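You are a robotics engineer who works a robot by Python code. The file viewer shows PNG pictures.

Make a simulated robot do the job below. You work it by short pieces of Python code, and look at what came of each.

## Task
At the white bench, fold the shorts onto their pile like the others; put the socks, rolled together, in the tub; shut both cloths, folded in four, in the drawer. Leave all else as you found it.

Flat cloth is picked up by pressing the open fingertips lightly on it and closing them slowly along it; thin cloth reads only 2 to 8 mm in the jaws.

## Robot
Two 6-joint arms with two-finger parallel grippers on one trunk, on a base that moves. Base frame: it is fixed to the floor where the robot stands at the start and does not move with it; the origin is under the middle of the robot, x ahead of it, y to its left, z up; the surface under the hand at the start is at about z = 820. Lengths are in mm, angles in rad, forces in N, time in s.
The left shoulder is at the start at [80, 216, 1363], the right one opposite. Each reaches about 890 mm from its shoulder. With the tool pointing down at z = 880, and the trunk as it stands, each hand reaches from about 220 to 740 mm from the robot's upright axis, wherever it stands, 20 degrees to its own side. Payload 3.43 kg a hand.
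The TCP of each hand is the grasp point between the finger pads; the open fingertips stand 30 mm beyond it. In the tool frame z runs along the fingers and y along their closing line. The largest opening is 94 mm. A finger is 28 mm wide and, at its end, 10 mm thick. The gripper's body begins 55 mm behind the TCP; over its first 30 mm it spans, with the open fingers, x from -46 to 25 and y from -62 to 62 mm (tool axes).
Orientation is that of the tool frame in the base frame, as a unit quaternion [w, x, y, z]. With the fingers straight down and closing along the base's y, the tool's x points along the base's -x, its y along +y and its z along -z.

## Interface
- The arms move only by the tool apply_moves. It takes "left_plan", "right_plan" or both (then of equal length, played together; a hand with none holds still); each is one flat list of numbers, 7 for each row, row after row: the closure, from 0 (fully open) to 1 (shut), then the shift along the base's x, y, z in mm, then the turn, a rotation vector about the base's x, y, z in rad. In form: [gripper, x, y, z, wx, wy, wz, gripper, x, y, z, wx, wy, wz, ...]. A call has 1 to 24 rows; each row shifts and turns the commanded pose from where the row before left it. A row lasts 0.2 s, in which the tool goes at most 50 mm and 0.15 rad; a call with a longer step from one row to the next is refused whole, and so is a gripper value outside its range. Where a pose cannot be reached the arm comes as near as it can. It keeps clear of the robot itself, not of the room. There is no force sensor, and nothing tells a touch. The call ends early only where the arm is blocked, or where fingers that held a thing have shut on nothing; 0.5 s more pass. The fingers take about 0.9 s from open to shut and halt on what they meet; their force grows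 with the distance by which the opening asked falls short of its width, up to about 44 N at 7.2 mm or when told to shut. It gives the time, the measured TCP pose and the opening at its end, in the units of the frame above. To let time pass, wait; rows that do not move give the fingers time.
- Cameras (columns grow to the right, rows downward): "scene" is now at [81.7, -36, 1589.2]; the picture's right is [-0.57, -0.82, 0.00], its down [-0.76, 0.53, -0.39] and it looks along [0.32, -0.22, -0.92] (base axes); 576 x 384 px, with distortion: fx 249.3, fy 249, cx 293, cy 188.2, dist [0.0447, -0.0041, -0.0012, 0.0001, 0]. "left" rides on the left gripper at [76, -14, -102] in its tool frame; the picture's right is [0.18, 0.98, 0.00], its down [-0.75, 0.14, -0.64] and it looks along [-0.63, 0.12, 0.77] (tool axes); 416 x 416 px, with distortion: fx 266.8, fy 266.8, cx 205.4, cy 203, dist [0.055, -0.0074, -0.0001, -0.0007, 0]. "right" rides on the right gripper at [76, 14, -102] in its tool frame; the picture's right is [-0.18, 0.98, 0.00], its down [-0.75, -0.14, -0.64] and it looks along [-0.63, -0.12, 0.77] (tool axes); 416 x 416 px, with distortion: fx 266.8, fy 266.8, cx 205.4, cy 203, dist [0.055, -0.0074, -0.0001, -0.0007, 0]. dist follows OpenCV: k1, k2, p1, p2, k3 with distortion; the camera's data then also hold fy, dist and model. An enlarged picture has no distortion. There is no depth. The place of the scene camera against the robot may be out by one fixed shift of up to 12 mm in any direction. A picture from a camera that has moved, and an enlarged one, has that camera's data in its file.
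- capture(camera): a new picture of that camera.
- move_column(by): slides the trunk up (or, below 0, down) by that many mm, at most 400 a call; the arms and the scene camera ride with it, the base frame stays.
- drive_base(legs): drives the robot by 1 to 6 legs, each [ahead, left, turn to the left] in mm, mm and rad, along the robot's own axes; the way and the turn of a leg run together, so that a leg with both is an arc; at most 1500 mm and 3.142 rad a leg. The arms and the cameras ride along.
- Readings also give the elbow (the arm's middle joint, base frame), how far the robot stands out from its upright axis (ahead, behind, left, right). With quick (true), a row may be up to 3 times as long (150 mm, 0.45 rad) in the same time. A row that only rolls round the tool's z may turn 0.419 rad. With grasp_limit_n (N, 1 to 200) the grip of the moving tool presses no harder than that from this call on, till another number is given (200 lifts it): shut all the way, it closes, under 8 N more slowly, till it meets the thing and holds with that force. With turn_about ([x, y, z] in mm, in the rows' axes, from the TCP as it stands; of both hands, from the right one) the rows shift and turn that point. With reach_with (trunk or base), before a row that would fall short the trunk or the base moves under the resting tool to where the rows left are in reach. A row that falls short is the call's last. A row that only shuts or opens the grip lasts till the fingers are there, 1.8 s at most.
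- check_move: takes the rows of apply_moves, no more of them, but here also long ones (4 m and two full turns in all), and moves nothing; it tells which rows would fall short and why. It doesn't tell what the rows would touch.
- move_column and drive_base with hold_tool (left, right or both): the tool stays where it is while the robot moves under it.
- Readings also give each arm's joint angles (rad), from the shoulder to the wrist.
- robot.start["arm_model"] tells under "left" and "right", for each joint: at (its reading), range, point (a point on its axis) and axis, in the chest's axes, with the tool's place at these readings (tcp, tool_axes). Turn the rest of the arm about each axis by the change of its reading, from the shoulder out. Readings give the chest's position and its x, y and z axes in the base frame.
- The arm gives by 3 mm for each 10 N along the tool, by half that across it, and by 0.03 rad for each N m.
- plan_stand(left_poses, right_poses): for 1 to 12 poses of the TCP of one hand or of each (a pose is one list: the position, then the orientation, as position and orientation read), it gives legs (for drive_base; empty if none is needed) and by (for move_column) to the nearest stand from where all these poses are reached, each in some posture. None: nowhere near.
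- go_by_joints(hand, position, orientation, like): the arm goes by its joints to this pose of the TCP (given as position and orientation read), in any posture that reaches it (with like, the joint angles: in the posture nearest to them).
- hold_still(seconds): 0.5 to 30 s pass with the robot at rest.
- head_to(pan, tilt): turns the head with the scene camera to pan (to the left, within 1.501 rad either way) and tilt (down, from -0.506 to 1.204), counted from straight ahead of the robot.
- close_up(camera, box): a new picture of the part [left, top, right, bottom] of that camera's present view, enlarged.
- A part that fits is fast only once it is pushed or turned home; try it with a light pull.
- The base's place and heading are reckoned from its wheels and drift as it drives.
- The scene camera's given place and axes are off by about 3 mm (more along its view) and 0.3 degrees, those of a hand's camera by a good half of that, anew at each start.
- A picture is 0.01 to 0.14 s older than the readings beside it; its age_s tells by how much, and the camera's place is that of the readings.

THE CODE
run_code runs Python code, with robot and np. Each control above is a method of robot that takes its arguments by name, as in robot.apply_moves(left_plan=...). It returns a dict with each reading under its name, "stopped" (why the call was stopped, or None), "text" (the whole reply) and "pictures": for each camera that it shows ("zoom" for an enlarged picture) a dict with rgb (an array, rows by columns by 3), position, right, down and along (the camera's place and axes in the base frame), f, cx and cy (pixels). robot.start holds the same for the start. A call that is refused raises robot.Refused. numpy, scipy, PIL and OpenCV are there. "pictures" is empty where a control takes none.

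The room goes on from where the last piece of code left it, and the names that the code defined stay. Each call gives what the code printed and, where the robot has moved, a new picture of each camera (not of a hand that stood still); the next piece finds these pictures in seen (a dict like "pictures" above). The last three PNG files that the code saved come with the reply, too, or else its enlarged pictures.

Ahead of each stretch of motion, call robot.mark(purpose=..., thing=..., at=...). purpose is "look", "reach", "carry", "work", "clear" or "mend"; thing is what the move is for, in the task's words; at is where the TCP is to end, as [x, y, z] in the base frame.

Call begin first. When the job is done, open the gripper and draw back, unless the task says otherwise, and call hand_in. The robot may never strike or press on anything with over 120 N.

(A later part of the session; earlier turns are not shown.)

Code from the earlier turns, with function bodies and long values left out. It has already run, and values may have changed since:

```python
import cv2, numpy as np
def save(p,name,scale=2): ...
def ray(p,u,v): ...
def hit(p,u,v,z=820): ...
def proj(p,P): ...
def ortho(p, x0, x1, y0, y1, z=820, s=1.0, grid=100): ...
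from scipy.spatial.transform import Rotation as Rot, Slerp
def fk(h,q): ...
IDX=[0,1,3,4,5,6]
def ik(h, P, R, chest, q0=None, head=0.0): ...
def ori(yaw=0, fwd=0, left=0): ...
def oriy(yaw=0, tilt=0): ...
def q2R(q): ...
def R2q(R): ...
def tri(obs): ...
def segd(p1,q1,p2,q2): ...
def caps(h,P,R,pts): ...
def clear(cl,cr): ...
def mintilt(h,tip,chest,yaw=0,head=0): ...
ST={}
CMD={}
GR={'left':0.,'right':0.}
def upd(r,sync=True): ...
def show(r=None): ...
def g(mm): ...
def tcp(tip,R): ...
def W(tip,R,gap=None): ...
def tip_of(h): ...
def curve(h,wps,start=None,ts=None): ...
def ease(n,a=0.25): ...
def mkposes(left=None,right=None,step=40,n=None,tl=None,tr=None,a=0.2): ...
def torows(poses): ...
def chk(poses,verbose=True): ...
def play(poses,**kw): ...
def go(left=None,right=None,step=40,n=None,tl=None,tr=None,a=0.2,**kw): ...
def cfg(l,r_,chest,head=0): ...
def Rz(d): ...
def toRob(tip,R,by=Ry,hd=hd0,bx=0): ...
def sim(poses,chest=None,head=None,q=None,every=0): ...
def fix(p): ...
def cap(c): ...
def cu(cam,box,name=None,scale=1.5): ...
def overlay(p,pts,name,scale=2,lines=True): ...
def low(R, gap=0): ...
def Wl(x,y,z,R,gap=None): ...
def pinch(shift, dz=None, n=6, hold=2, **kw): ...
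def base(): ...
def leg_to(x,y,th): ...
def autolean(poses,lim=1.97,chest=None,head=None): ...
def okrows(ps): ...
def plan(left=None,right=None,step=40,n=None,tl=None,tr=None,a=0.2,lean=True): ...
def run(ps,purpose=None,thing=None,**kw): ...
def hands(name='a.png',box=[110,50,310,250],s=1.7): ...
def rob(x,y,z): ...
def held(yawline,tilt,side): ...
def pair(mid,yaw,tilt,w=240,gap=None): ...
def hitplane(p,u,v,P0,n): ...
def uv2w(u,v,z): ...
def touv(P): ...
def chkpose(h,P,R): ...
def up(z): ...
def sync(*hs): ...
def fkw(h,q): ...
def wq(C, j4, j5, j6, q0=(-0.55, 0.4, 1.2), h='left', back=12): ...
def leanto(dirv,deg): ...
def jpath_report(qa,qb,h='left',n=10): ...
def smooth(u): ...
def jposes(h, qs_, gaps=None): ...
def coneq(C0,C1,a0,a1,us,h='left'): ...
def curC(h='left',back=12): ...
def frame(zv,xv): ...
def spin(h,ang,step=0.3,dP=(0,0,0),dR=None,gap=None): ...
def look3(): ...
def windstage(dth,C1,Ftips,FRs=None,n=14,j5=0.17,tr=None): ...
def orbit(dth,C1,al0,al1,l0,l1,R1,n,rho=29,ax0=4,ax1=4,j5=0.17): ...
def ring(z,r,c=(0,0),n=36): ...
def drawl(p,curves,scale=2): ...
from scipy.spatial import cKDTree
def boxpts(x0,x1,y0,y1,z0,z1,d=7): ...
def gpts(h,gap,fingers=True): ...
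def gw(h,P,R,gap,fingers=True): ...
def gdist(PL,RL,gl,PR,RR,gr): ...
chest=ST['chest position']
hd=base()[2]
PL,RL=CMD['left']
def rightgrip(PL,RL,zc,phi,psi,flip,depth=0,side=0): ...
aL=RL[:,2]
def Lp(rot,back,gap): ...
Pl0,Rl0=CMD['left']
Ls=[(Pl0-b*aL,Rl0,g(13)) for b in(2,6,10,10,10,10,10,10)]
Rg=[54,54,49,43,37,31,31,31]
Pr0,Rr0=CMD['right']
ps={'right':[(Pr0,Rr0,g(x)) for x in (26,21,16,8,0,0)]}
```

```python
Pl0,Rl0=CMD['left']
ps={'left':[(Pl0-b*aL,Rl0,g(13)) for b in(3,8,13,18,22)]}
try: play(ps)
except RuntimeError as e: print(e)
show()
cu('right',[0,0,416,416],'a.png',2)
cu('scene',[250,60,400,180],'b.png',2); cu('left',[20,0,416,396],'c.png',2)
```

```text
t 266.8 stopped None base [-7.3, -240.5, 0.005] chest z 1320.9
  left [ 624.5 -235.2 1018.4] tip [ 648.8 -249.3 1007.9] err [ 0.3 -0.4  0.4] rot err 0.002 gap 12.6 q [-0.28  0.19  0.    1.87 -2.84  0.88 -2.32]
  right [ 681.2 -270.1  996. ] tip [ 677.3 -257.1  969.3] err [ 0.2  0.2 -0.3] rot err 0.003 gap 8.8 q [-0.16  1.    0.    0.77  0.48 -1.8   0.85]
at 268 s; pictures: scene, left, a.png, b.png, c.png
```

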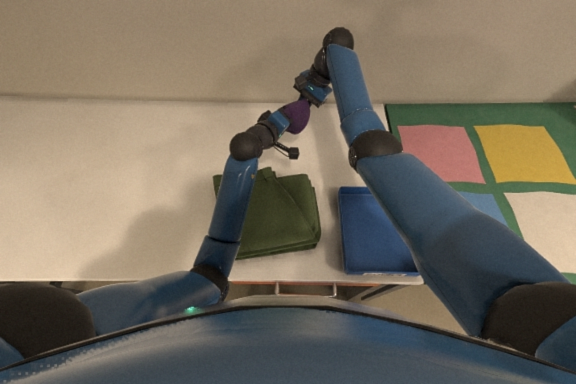

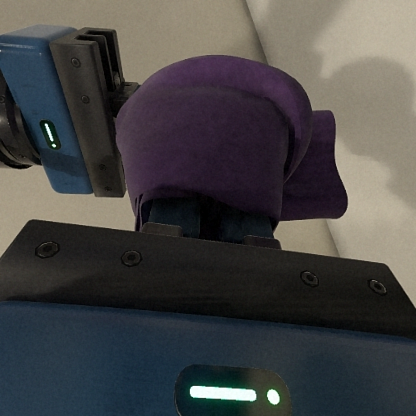

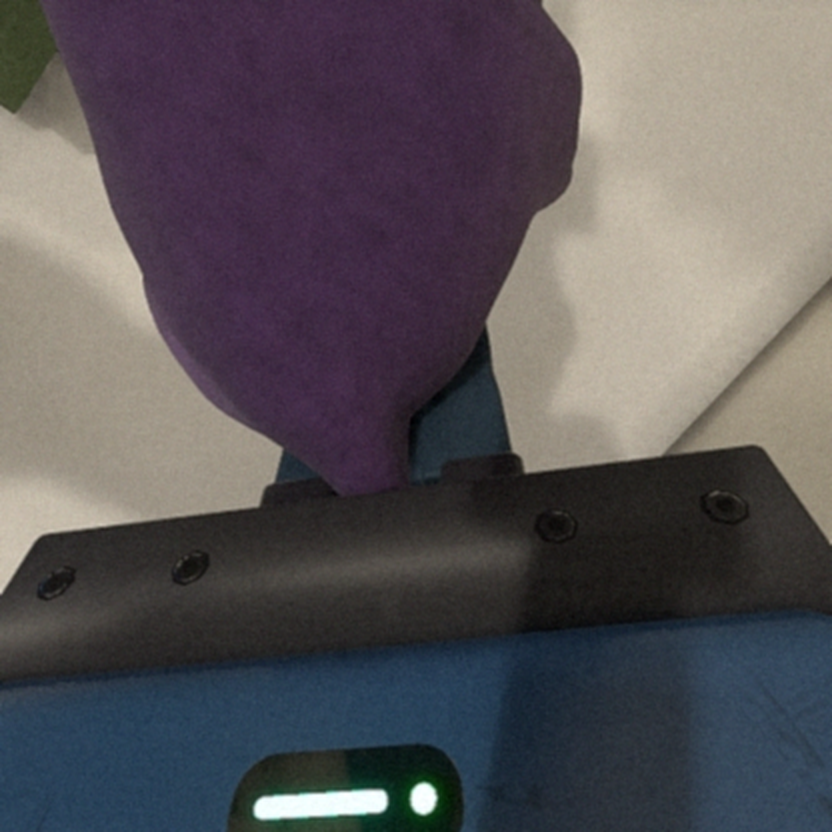

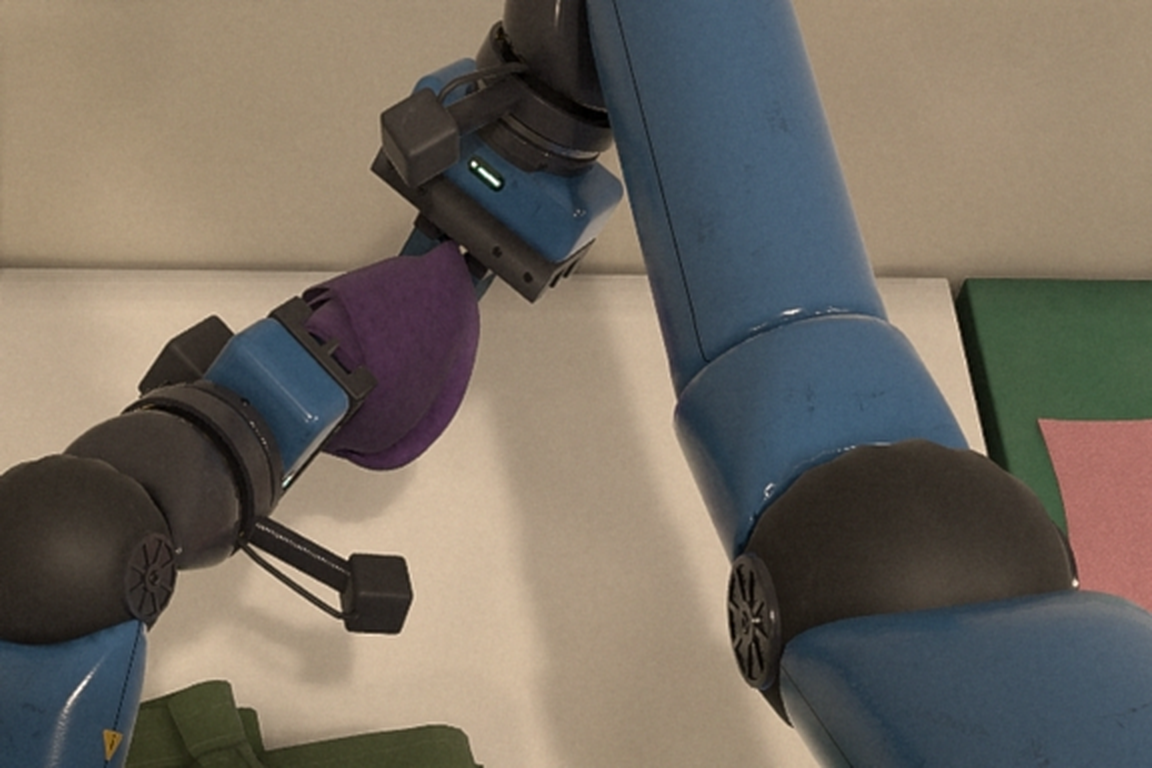

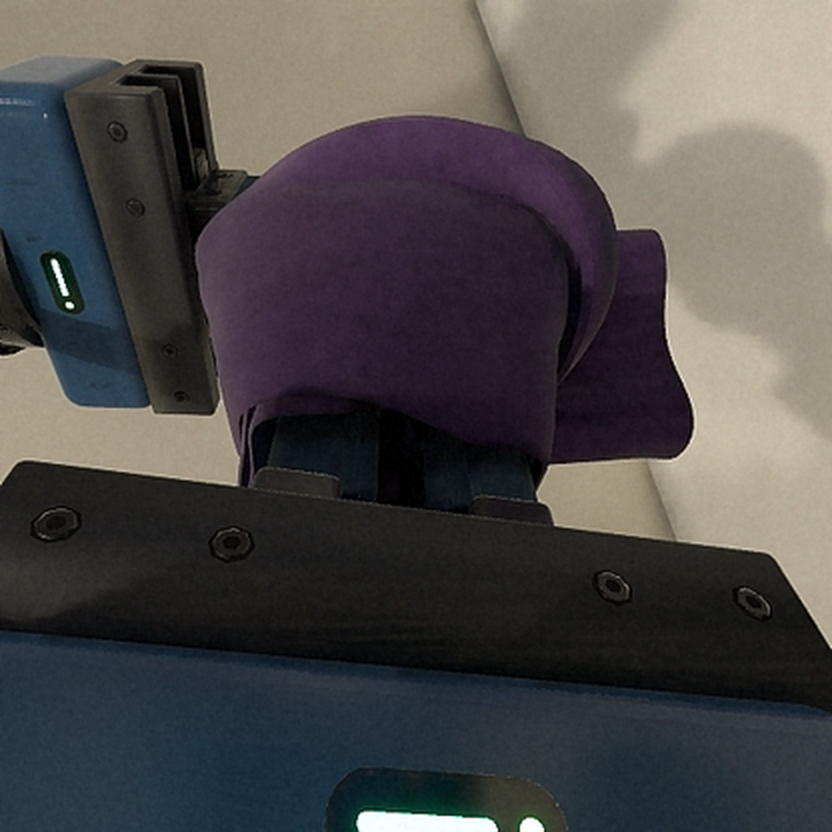

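```python
def bright(p,gam=0.55):
    q=dict(p); q['rgb']=(255*(p['rgb']/255.)**gam).astype(np.uint8); return q
z1=cu('left',[120,150,300,270]); save(bright(z1),'a.png',2.4)
z2=cu('scene',[272,92,322,136]); save(bright(z2,0.7),'b.png',2)
z3=cu('right',[0,0,300,260]); save(bright(z3,0.7),'c.png',2)
```

```text
at 271 s; pictures: a.png, b.png, c.png
```

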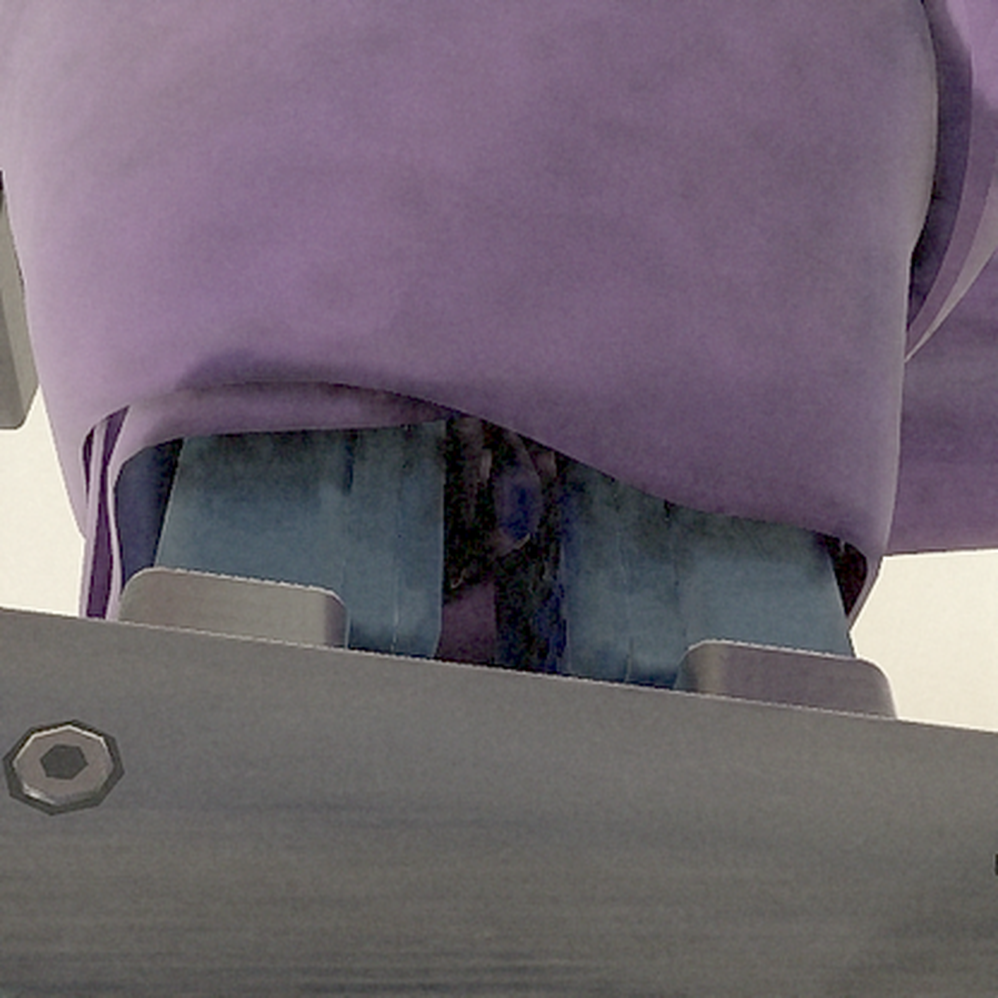

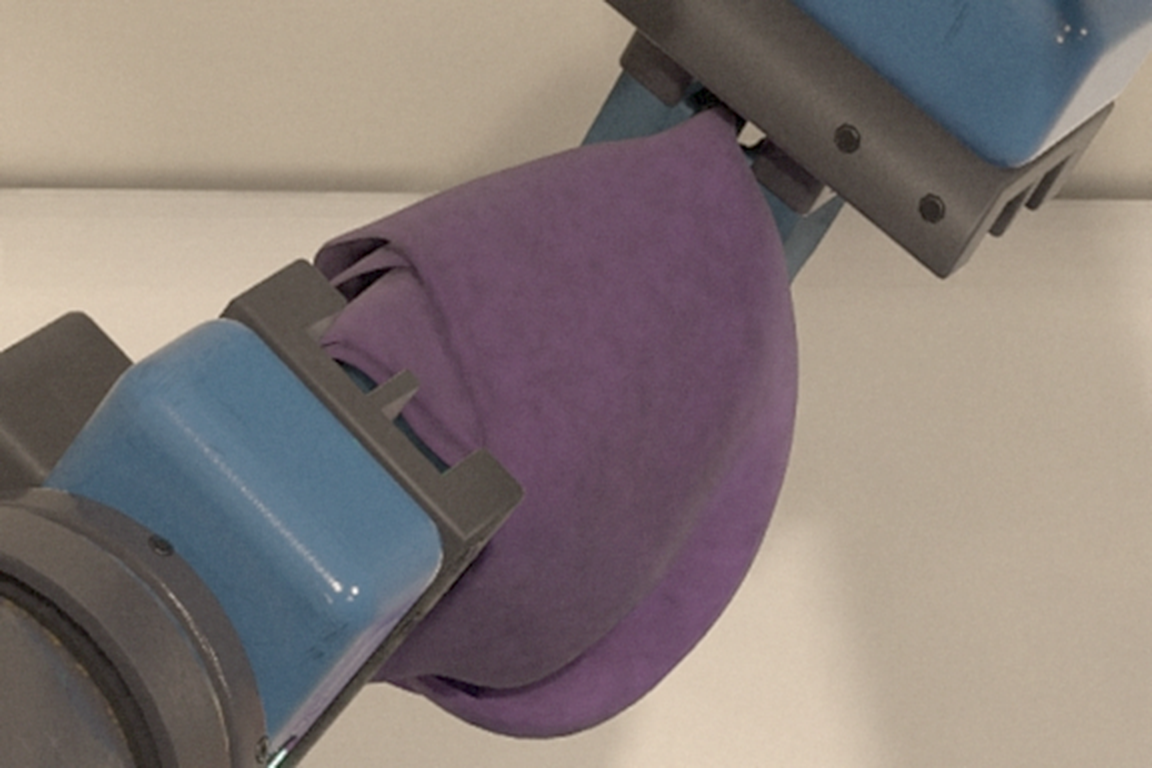

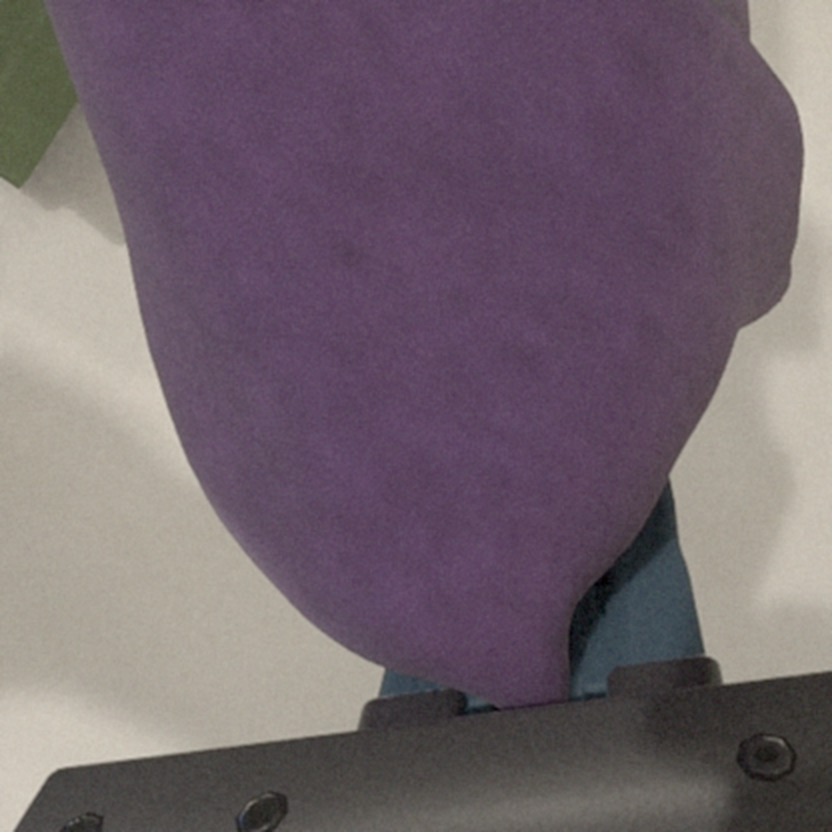

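```python
Pl0,Rl0=CMD['left']
def Lp(rot,back,gap): return (Pl0-back*aL,Rl0@Rot.from_rotvec([0,0,-rot]).as_matrix(),g(gap))
Ls=[Lp(0.05,-4,13),Lp(0.18,-9,13),Lp(0.32,-12,13),Lp(0.46,-12,13),Lp(0.6,-12,16),Lp(0.72,-12,20),Lp(0.75,-12,24),Lp(0.75,-12,24),Lp(0.75,-12,13),Lp(0.75,-12,13)]
ps={'left':Ls}
print([round(cKDTree(gw('left',a_[0],a_[1],13,False)).query(gw('right',*CMD['right'],9))[0].min()) for a_ in Ls])
sim(ps,every=3)
try: play(ps)
except RuntimeError as e: print(e)
show()
def lookroll():
    z1=cu('left',[60,20,380,300]); save(bright(z1,0.7),'a.png',2)
    z2=cu('scene',[262,85,337,140]); save(bright(z2,0.7),'b.png',2)
lookroll()
```

```text
[35, 35, 32, 30, 30, 31, 31, 31, 31, 31]
0 [0.0, 0.0] 8 [-0.28  0.2   1.86 -2.83  0.88 -2.27] [-0.16  0.99  0.77  0.48 -1.8   0.85]
3 [0.0, 0.0] 0 [-0.28  0.21  1.83 -2.83  0.86 -1.86] [-0.16  0.99  0.77  0.48 -1.8   0.85]
6 [0.0, 0.0] 0 [-0.28  0.21  1.83 -2.83  0.86 -1.57] [-0.16  0.99  0.77  0.48 -1.8   0.85]
9 [0.0, 0.0] 0 [-0.28  0.21  1.83 -2.83  0.86 -1.57] [-0.16  0.99  0.77  0.48 -1.8   0.85]
rows 10 worst ik err 0 min clearance 0 lowest elbow 973
t 273.1 stopped None base [-7.3, -240.5, 0.005] chest z 1320.9
  left [ 633.6 -240.5 1014. ] tip [ 657.9 -254.7 1003.5] err [-0.3  0.   0.1] rot err 0.004 gap 12.2 q [-0.28  0.21  0.    1.83 -2.83  0.87 -1.58]
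  right [ 681.1 -270.3  995.9] tip [ 677.2 -257.3  969.2] err [ 0.1  0.  -0.4] rot err 0.003 gap 8.8 q [-0.16  1.    0.    0.77  0.48 -1.8   0.85]
at 273 s; pictures: scene, left, a.png, b.png
```

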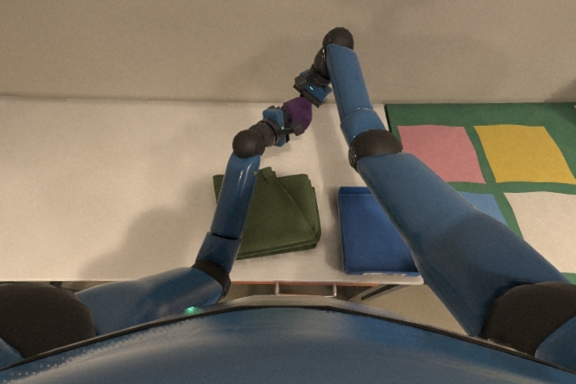

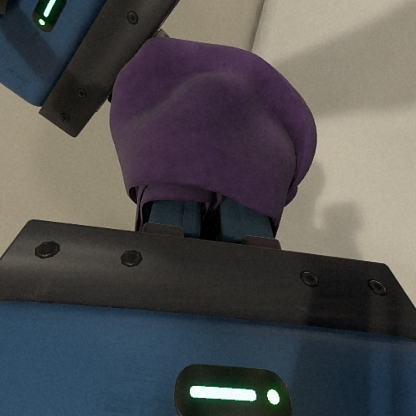

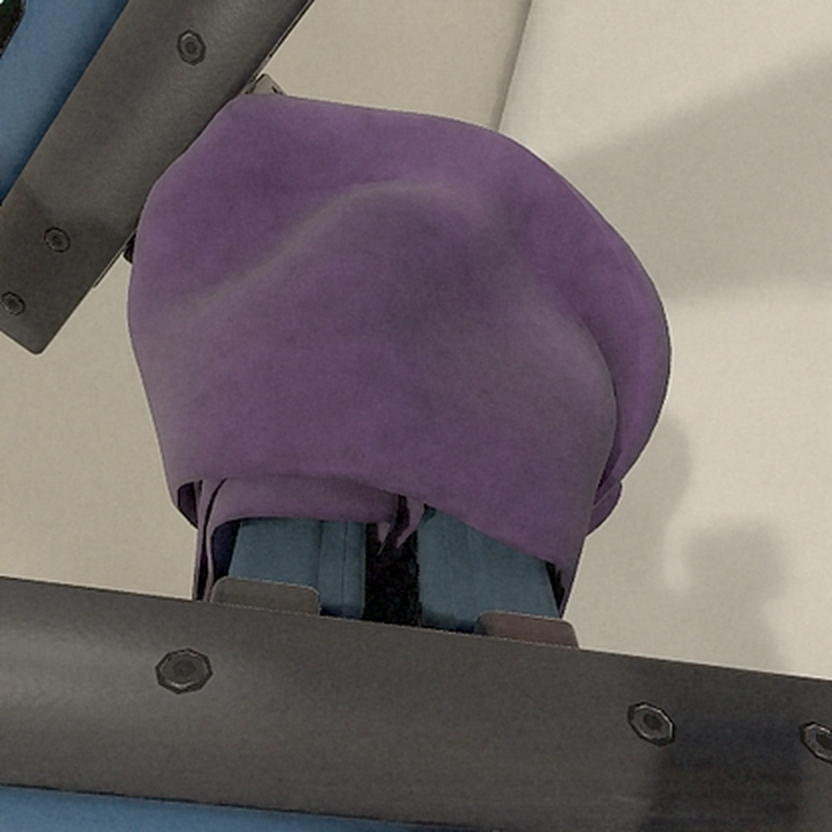

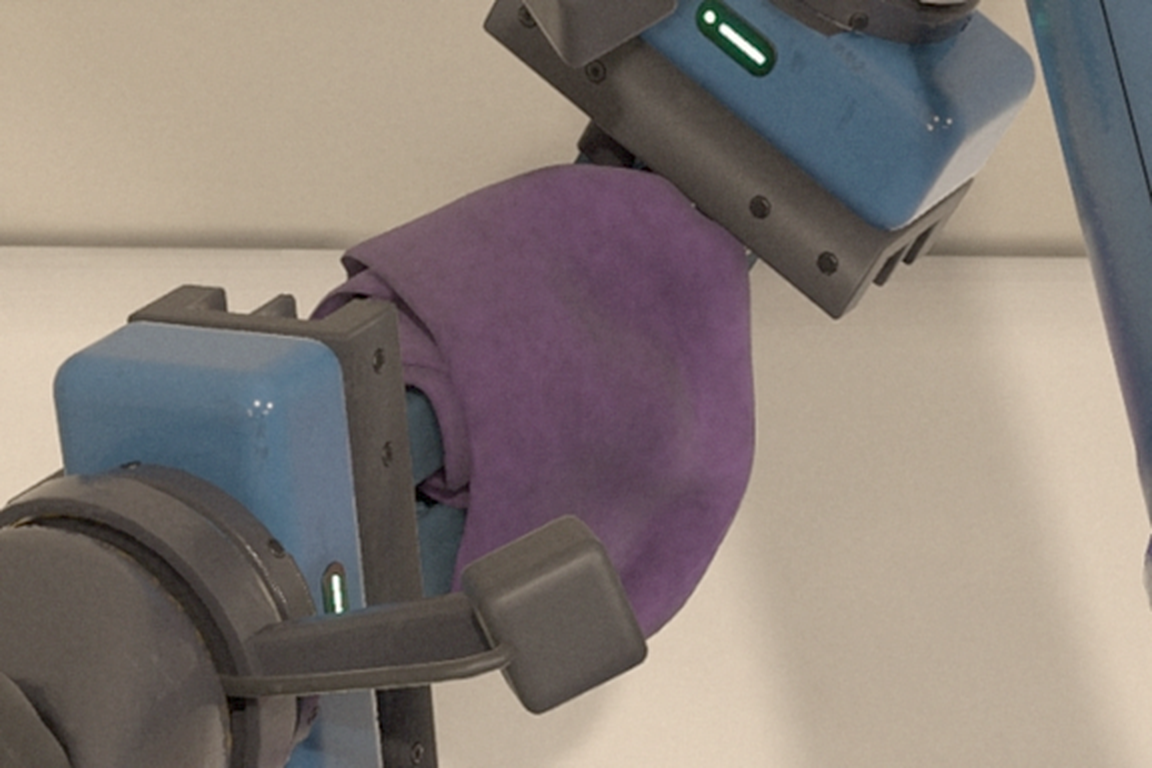

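```python
Pl0,Rl0=CMD['left']
ps={'left':[(Pl0-b*aL,Rl0,g(13)) for b in(4,10,16,22,28)]}
try: play(ps)
except RuntimeError as e: print(e)
show(); lookroll()
```

```text
t 275.1 stopped None base [-7.3, -240.5, 0.005] chest z 1320.9
  left [ 611.3 -227.4 1023.2] tip [ 635.6 -241.6 1012.7] err [ 0.1 -0.2 -0.3] rot err 0.004 gap 12.2 q [-0.26  0.16  0.    1.93 -2.82  0.92 -1.57]
  right [ 681.  -270.2  995.9] tip [ 677.1 -257.2  969.2] err [ 0.   0.1 -0.4] rot err 0.003 gap 8.8 q [-0.16  0.99  0.    0.77  0.48 -1.8   0.85]
at 275 s; pictures: scene, left, a.png, b.png
```

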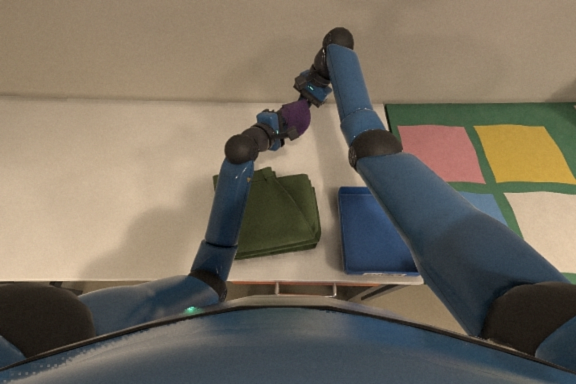

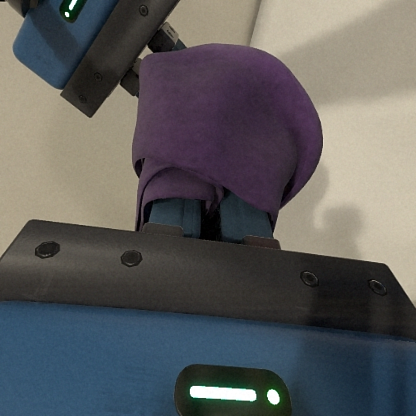

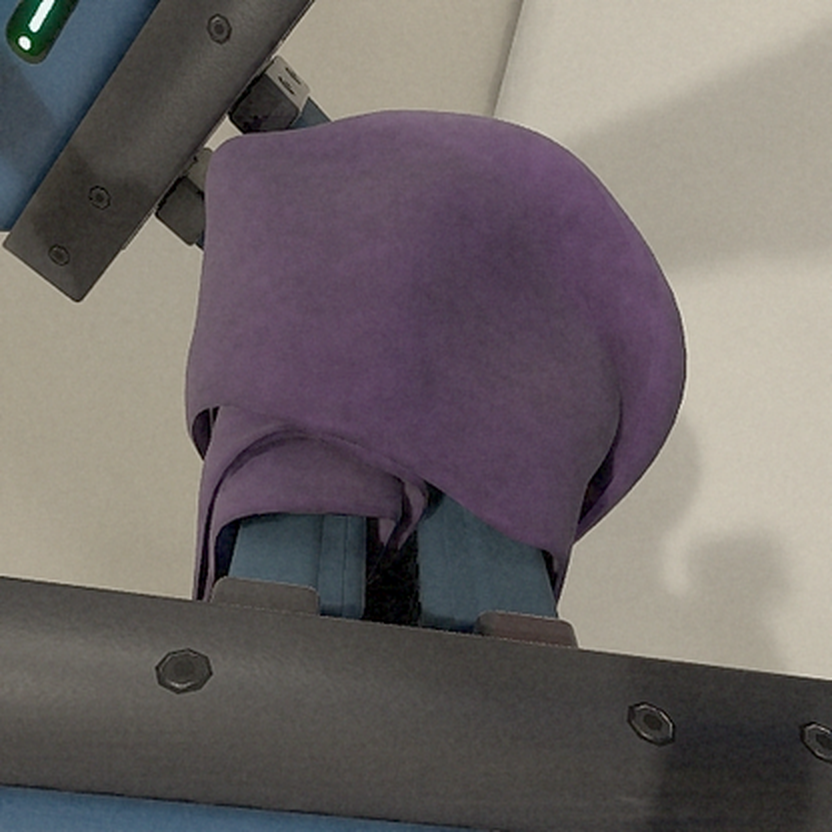

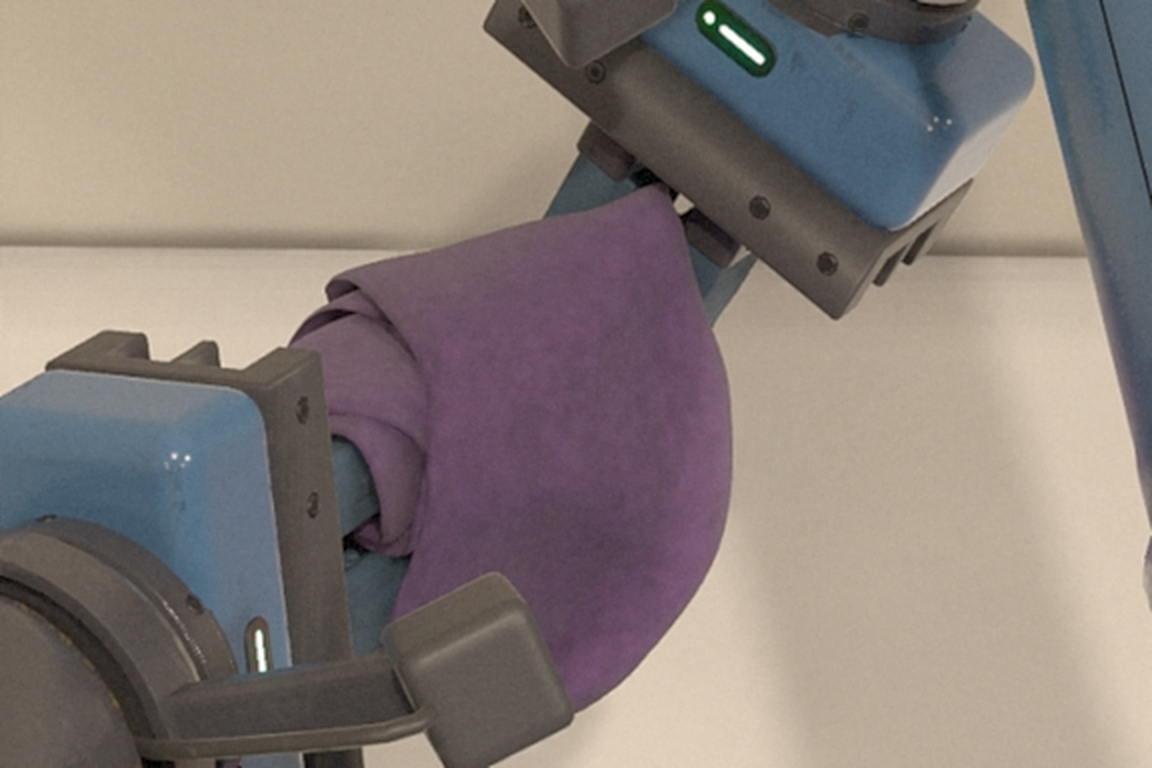

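```python
Pl0,Rl0=CMD['left']
zz=cu('left',[60,20,380,300])
def toolpt(p,u,v,x,h='left'):
    P_,R_=np.array(ST[h+'_position']),q2R(ST[h+'_orientation'])
    return ((hitplane(p,u,v,P_+R_[:,0]*x,R_[:,0])-P_)@R_).round(1)
for nm,(uu,vv) in dict(slotL=(365,560),slotR=(420,560),backL=(228,560),backR=(553,590),edge_in=(300,515),edge_R=(500,535),edge_out=(300,428),block=(270,580),body=(400,622)).items():
    print(nm,toolpt(zz,uu/2,vv/2,14),toolpt(zz,uu/2,vv/2,18),toolpt(zz,uu/2,vv/2,25))
ps={'left':[(Pl0,Rl0,g(x)) for x in(17,20,20)]}
try: play(ps)
except RuntimeError as e: print(e)
show(); lookroll()
```

```text
slotL [ 14.   -4.5 -34.9] [ 18.   -5.1 -39.3] [ 25.   -6.2 -46.9]
slotR [ 14.    3.  -33.4] [ 18.    1.9 -37.9] [ 25.   -0.  -45.7]
backL [ 14.  -21.8 -38.4] [ 18.  -21.3 -42.5] [ 25.  -20.5 -49.8]
backR [ 14.   21.3 -35.8] [ 18.   19.  -40.1] [ 25.   15.  -47.6]
edge_in [ 14.  -13.7 -27.6] [ 18.  -13.7 -32.5] [ 25.  -13.8 -40.9]
edge_R [ 14.   15.2 -25.7] [ 18.   13.3 -30.7] [ 25.   10.  -39.3]
edge_out [ 14.  -15.5  -5.8] [ 18.  -15.4 -12.1] [ 25.  -15.3 -23. ]
block [ 14.  -16.2 -40.9] [ 18.  -16.1 -44.9] [ 25.  -15.9 -51.8]
body [ 14.   -0.  -45.1] [ 18.   -0.9 -48.8] [ 25.   -2.5 -55.3]
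t 276.4 stopped None base [-7.3, -240.5, 0.005] chest z 1320.9
  left [ 611.2 -227.5 1023.4] tip [ 635.5 -241.6 1012.9] err [-0.  -0.3 -0.1] rot err 0.004 gap 19.5 q [-0.26  0.16  0.    1.94 -2.82  0.92 -1.57]
  right [ 681.1 -270.3  996. ] tip [ 677.2 -257.2  969.3] err [ 0.1  0.  -0.3] rot err 0.003 gap 8.8 q [-0.16  1.    0.    0.77  0.48 -1.8   0.85]
at 277 s; pictures: scene, left, a.png, b.png
```

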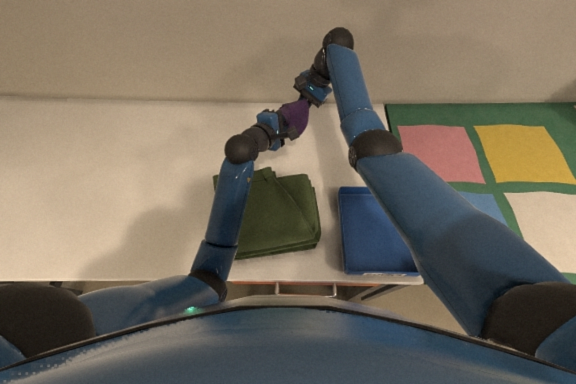

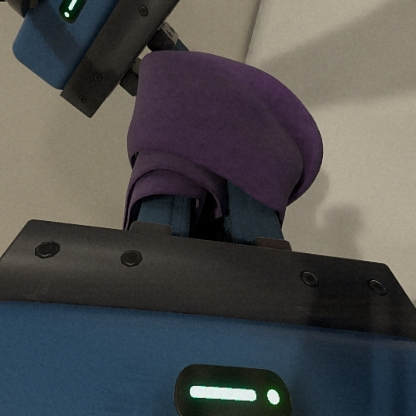

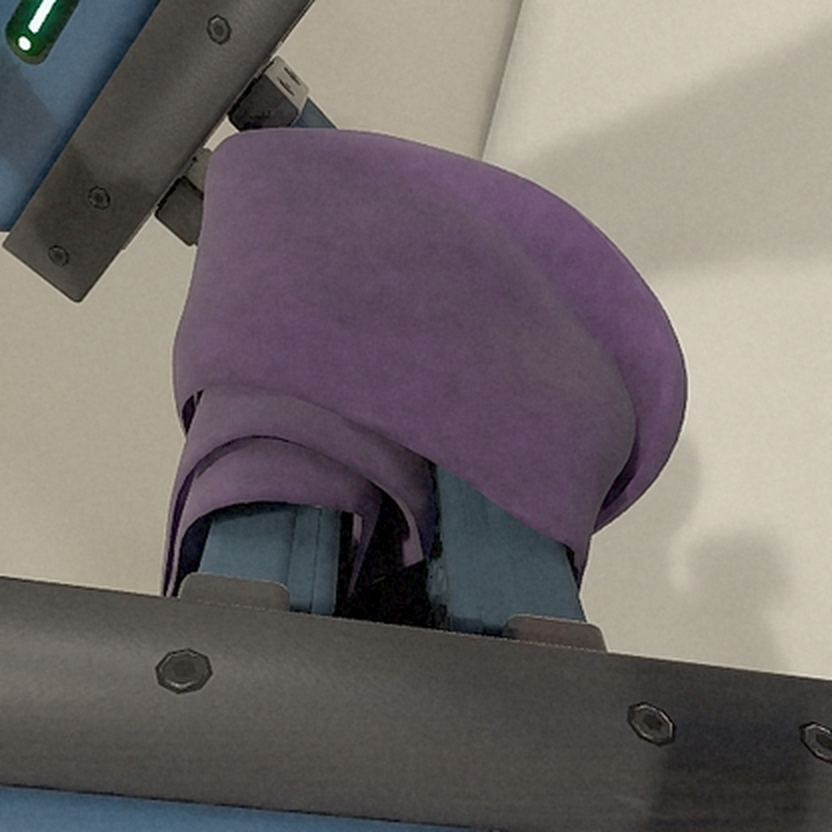

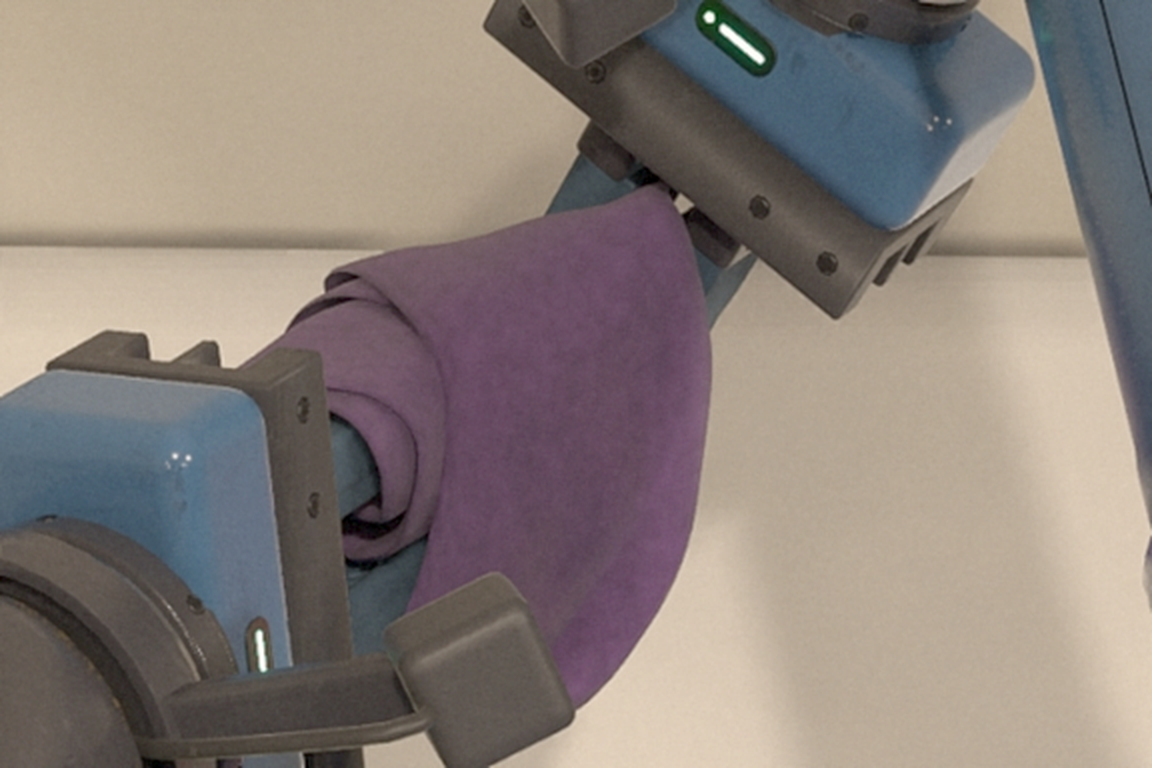

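```python
Pl0,Rl0=CMD['left']; qL=np.array(ST['left_joint angles']); qR=np.array(ST['right_joint angles'])
def pusher(PL_,RL_,face,xoff,depth,sg):
    a=RL_[:,2]; zR=RL_[:,1]*(-1 if RL_[2,1]>0 else 1); yR=a*sg; xR=np.cross(yR,zR)
    R_=np.stack([xR,yR,zR],1)
    return PL_+a*(face+47)+RL_[:,0]*xoff+zR*(depth-30),R_
for fw in(22,):
  for sp in(0.8,0.95,1.1):
    PLn=Pl0+fw*aL; RLn=Rl0@Rot.from_rotvec([0,0,sp]).as_matrix()
    q,e,_=ik('left',PLn,RLn,chest,qL,hd); print('LEFT',sp,e.round(1),q[IDX].round(2),RLn.round(2).T)
    for sg in(1,-1):
        for dep in(-65,12):
            P_,R_=pusher(PLn,RLn,-33,29.5,dep,sg)
            q0=qR.copy(); q0[6]=0.85+(1.57 if sg*0+((R_[:,0]@CMD['right'][1][:,1])<0) else -1.57)
            q,e,_=ik('right',P_,R_,chest,q0,hd)
            print('   ',sg,dep,P_.round(),'x',R_[:,0].round(2),round(e,1),q[IDX].round(2),round(cKDTree(gw('left',PLn,RLn,13,False)).query(gw('right',P_,R_,94))[0].min()))
```

```text
LEFT 0.8 0.0 [-0.28  0.2   1.85 -2.83  0.87 -2.37] [[-0.58 -0.67 -0.46]
 [-0.02  0.58 -0.82]
 [ 0.81 -0.47 -0.35]]
    1 -65 [ 625. -319. 1075.] x [0.58 0.67 0.46] 13.4 [-0.04  0.75  1.44  0.73 -2.01  2.62] 12
    1 12 [ 623. -274. 1012.] x [0.58 0.67 0.46] 0.0 [-0.12  0.69  1.36  0.65 -1.91  2.58] 5
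    -1 -65 [ 625. -319. 1075.] x [-0.58 -0.67 -0.46] 201.7 [-0.33  1.47  0.03  2.86  1.71  2.48] 12
    -1 12 [ 623. -274. 1012.] x [-0.58 -0.67 -0.46] 195.4 [-0.41  1.37  0.03  2.86  1.51  2.64] 5
LEFT 0.95 0.0 [-0.28  0.2   1.85 -2.83  0.87 -2.52] [[-0.58 -0.58 -0.57]
 [ 0.07  0.67 -0.74]
 [ 0.81 -0.47 -0.35]]
    1 -65 [ 617. -325. 1064.] x [0.58 0.58 0.57] 0.0 [ 0.    0.66  1.54  0.81 -1.96  2.64] 12
    1 12 [ 622. -273. 1007.] x [0.58 0.58 0.57] 0.0 [-0.09  0.61  1.44  0.74 -1.8   2.58] 5
    -1 -65 [ 617. -325. 1064.] x [-0.58 -0.58 -0.57] 229.0 [-0.33  1.45  0.03  2.86  1.63  2.55] 12
    -1 12 [ 622. -273. 1007.] x [-0.58 -0.58 -0.57] 216.8 [-0.42  1.35  0.03  2.86  1.4   2.75] 5
LEFT 1.1 0.0 [-0.28  0.2   1.85 -2.83  0.87 -2.67] [[-0.56 -0.47 -0.68]
 [ 0.15  0.75 -0.65]
 [ 0.81 -0.47 -0.35]]
    1 -65 [ 609. -329. 1052.] x [0.56 0.47 0.68] 0.0 [ 0.04  0.56  1.62  0.9  -1.84  2.62] 12
    1 12 [ 621. -272. 1003.] x [0.56 0.47 0.68] 0.0 [-0.07  0.53  1.49  0.83 -1.67  2.57] 5
    -1 -65 [ 609. -329. 1052.] x [-0.56 -0.47 -0.68] 340.0 [-0.24  0.88  0.03  2.84 -0.66  3.  ] 12
    -1 12 [ 621. -272. 1003.] x [-0.56 -0.47 -0.68] 236.4 [-0.43  1.33  0.03  2.86  1.27  2.87] 5
at 277 s; pictures: none, as the robot has not moved
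```

```python
PLn=Pl0+22*aL; RLn=Rl0@Rot.from_rotvec([0,0,0.95]).as_matrix()
Pp,Rp=pusher(PLn,RLn,-33,29.5,-62,1)
Pr0,Rr0=CMD['right']
# stage 1: ease in, let go
s1={'left':[(Pl0+b*aL,Rl0,g(x)) for b,x in((6,20),(14,15),(22,15),(22,15),(22,15),(22,15))],
    'right':[(Pr0,Rr0,g(x)) for x in(0,0,0,30,60,88)]}
saveC=dict(CMD); saveG=dict(GR)
CMD['left']=(PLn,Rl0); GR['left']=g(15); GR['right']=g(88)
sl=Slerp([0,1],Rot.from_matrix([Rr0,Rp]))
w1=(Pr0-55*Rr0[:,2]+12*aL,Rr0,94)
Rm=sl(0.4).as_matrix(); w2=(PLn+45*aL+RLn[:,0]*12-Rm[:,2]*98,Rm,94)
s2=plan(right=[w1,w2,(Pp,Rp,94)],left=[(PLn,Rl0,15),(PLn,RLn,15)],tl=[0.2,1],step=42,lean=False)
CMD.update(saveC); GR.update(saveG)
ps={h:s1[h]+s2[h] for h in s1}
sim(ps,every=3); chk(ps)
print([round(cKDTree(gw('left',a_[0],a_[1],15)).query(gw('right',b_[0],b_[1],94*(1-b_[2])))[0].min()) for a_,b_ in zip(ps['left'],ps['right'])])
P,R=PLn,RLn
rollpts=np.concatenate([ring(z,r) for z,r in((-35,27),(-15,33),(0,38),(15,45),(30,52),(45,55),(60,55))])
print([round(cKDTree(rollpts).query(gw('right',p[0],p[1],94))[0].min()) for p in s2['right']])
```

```text
0 [0.0, 0.0] 22 [-0.27  0.17  1.91 -2.83  0.9  -1.57] [-0.16  0.99  0.77  0.48 -1.8   0.85]
3 [0.0, 0.0] 6 [-0.28  0.2   1.85 -2.83  0.87 -1.57] [-0.16  0.99  0.77  0.48 -1.8   0.85]
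6 [0.0, 0.0] 8 [-0.28  0.2   1.85 -2.83  0.87 -1.57] [-0.15  1.    0.77  0.48 -1.81  0.85]
9 [0.0, 0.0] 36 [-0.28  0.2   1.85 -2.83  0.87 -1.57] [-0.09  1.08  0.77  0.52 -1.9   0.96]
12 [0.0, 0.0] 44 [-0.28  0.2   1.85 -2.83  0.87 -1.8 ] [-0.05  0.98  1.    0.64 -2.    1.42]
14 [0.0, 1.3] 42 [-0.28  0.2   1.85 -2.83  0.87 -1.97] [-0.03  0.91  1.13  0.71 -2.01  1.72]
15 [0.0, 1.1] 41 [-0.28  0.2   1.85 -2.83  0.87 -2.06] [-0.02  0.87  1.2   0.74 -2.01  1.87]
18 [0.0, 0.0] 40 [-0.28  0.2   1.85 -2.83  0.87 -2.32] [-0.    0.75  1.4   0.8  -1.99  2.31]
21 [0.0, 0.0] 40 [-0.28  0.2   1.85 -2.83  0.87 -2.51] [ 0.    0.67  1.53  0.81 -1.96  2.61]
22 [0.0, 0.0] 40 [-0.28  0.2   1.85 -2.83  0.87 -2.52] [ 0.    0.66  1.54  0.81 -1.96  2.63]
rows 23 worst ik err 1.3 min clearance 6 lowest elbow 970
check: 23 rows; every row is in reach
[36, 28, 20, 20, 22, 30, 31, 36, 46, 55, 56, 58, 60, 56, 53, 50, 43, 32, 23, 17, 14, 13, 12]
[3, 3, 3, 9, 15, 19, 20, 19, 17, 16, 14, 13, 11, 10, 9, 10, 10]
at 277 s; pictures: scene
```

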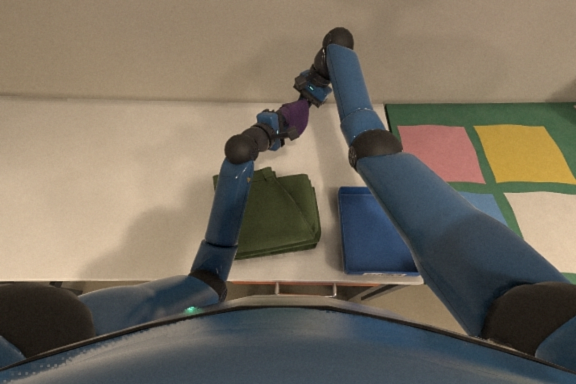

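```python
robot.mark(purpose='mend',thing='socks: the roll sticks on the left fingers; go behind it to push it off',at=[round(float(x)) for x in Pp])
def sub(ps,i,j=None): return {h:v[i:j] for h,v in ps.items()}
PS=ps
try: play(sub(PS,0,12))
except RuntimeError as e: print(e)
show(); lookroll(); cu('right',[0,0,416,416],'c.png',2)
```

```text
t 280.9 stopped None base [-7.3, -240.5, 0.005] chest z 1320.9
  left [ 629.9 -238.2 1017.2] tip [ 654.2 -252.3 1006.7] err [ 0.9 -0.5  1.2] rot err 0.004 gap 13.4 q [-0.28  0.21  0.    1.85 -2.83  0.88 -1.71]
  right [ 683.1 -317.3 1068.5] tip [ 679.3 -301.9 1043.1] err [-0.5 -0.3 -0.2] rot err 0.003 gap 93.9 q [-0.06  1.02  0.    0.92  0.6  -1.98  1.26]
at 282 s; pictures: scene, right, left, a.png, b.png, c.png
```

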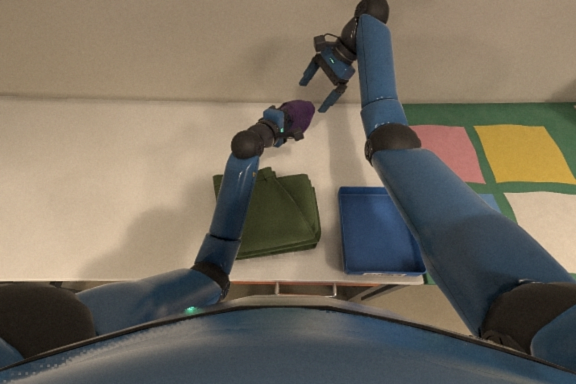

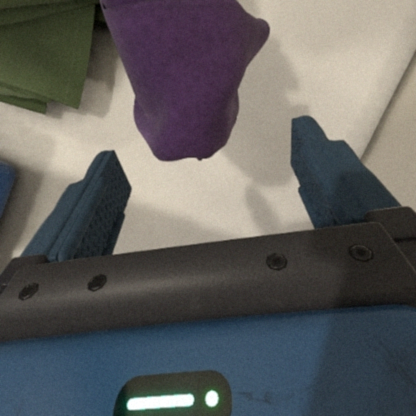

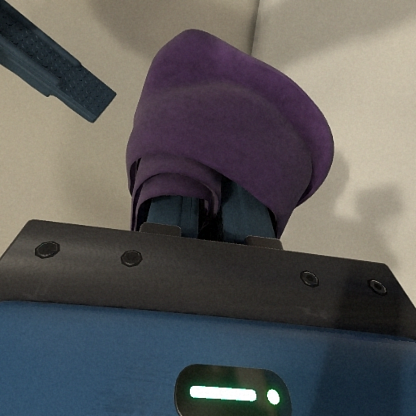

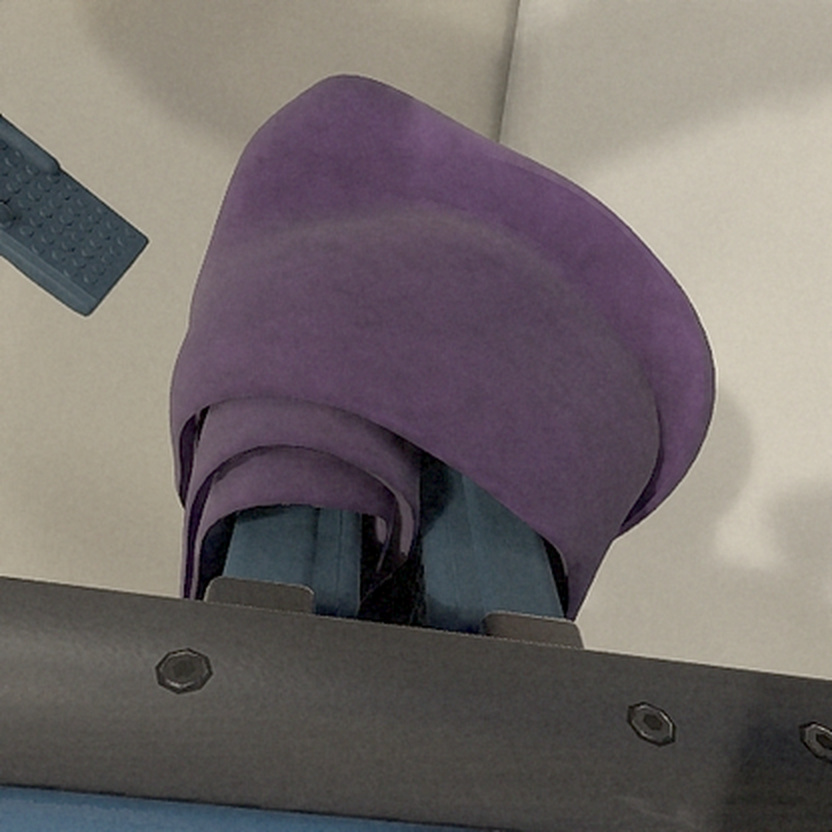

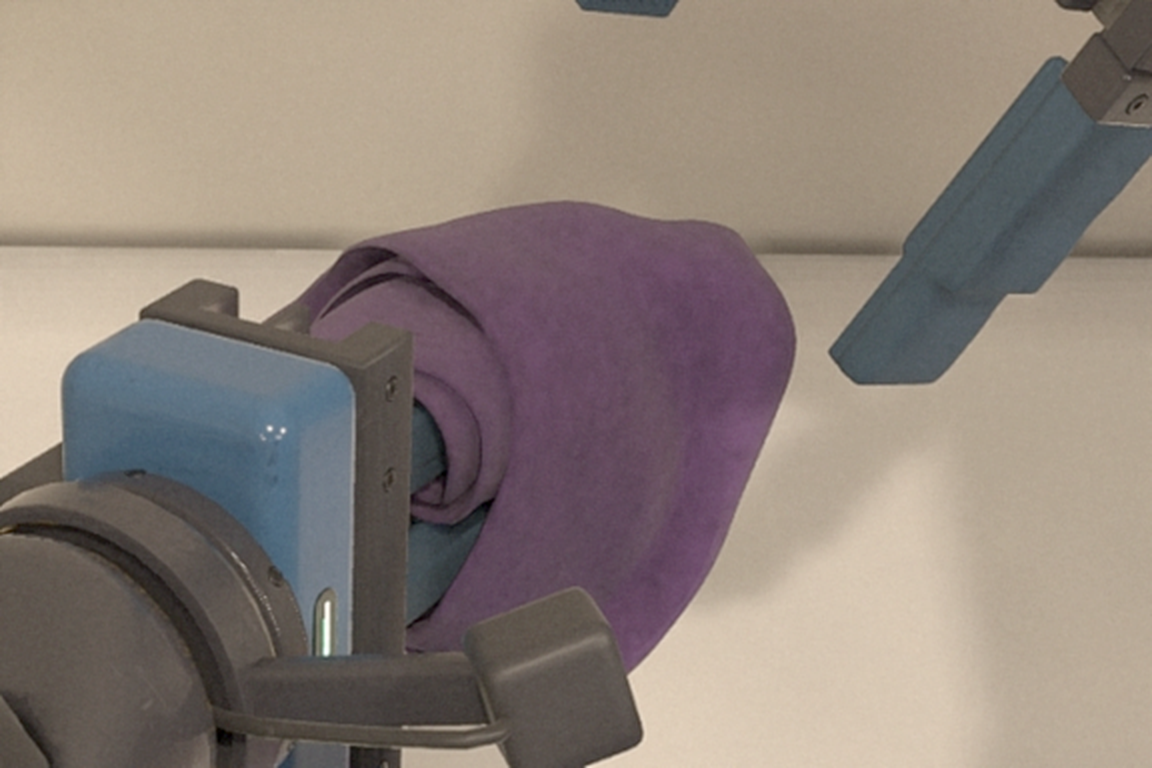

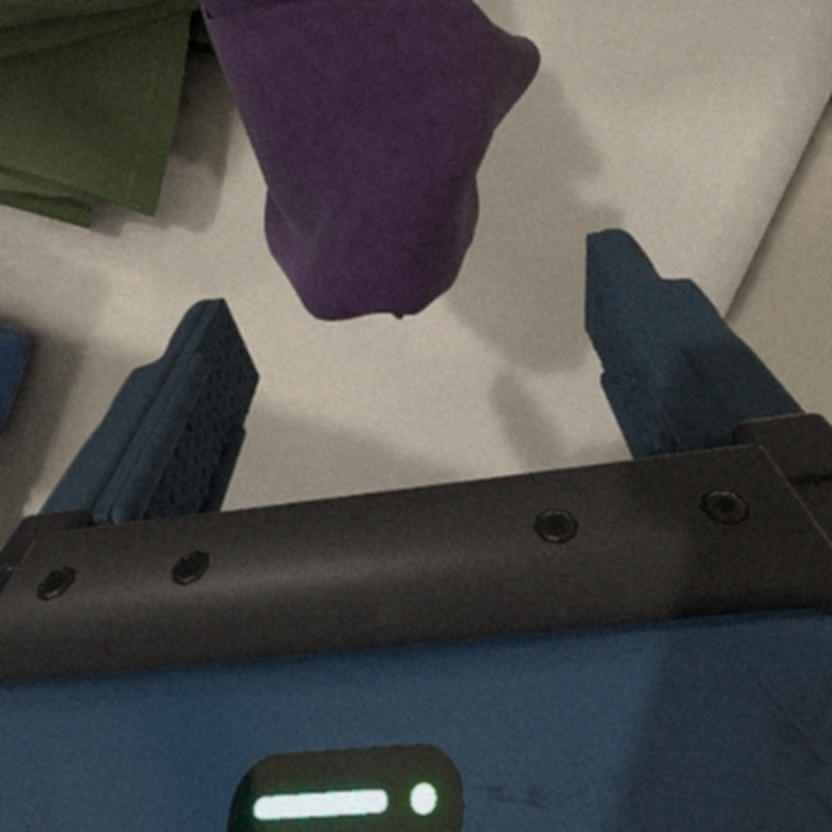

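```python
try: play(sub(PS,12))
except RuntimeError as e: print(e)
show(); lookroll(); z=cu('right',[0,0,416,416]); save(bright(z,0.7),'c.png',2)
```

```text
t 284.4 stopped None base [-7.3, -240.5, 0.005] chest z 1320.9
  left [ 629.7 -238.7 1017. ] tip [ 654.  -252.7 1006.5] err [ 0.7 -1.   1. ] rot err 0.003 gap 13.4 q [-0.28  0.2   0.    1.85 -2.84  0.88 -2.52]
  right [ 616.9 -323.  1062.7] tip [ 619.  -303.  1040.4] err [-0.  -0.2  0.5] rot err 0.004 gap 93.9 q [ 0.    0.66  0.    1.54  0.8  -1.96  2.64]
at 285 s; pictures: scene, right, left, a.png, b.png, c.png
```

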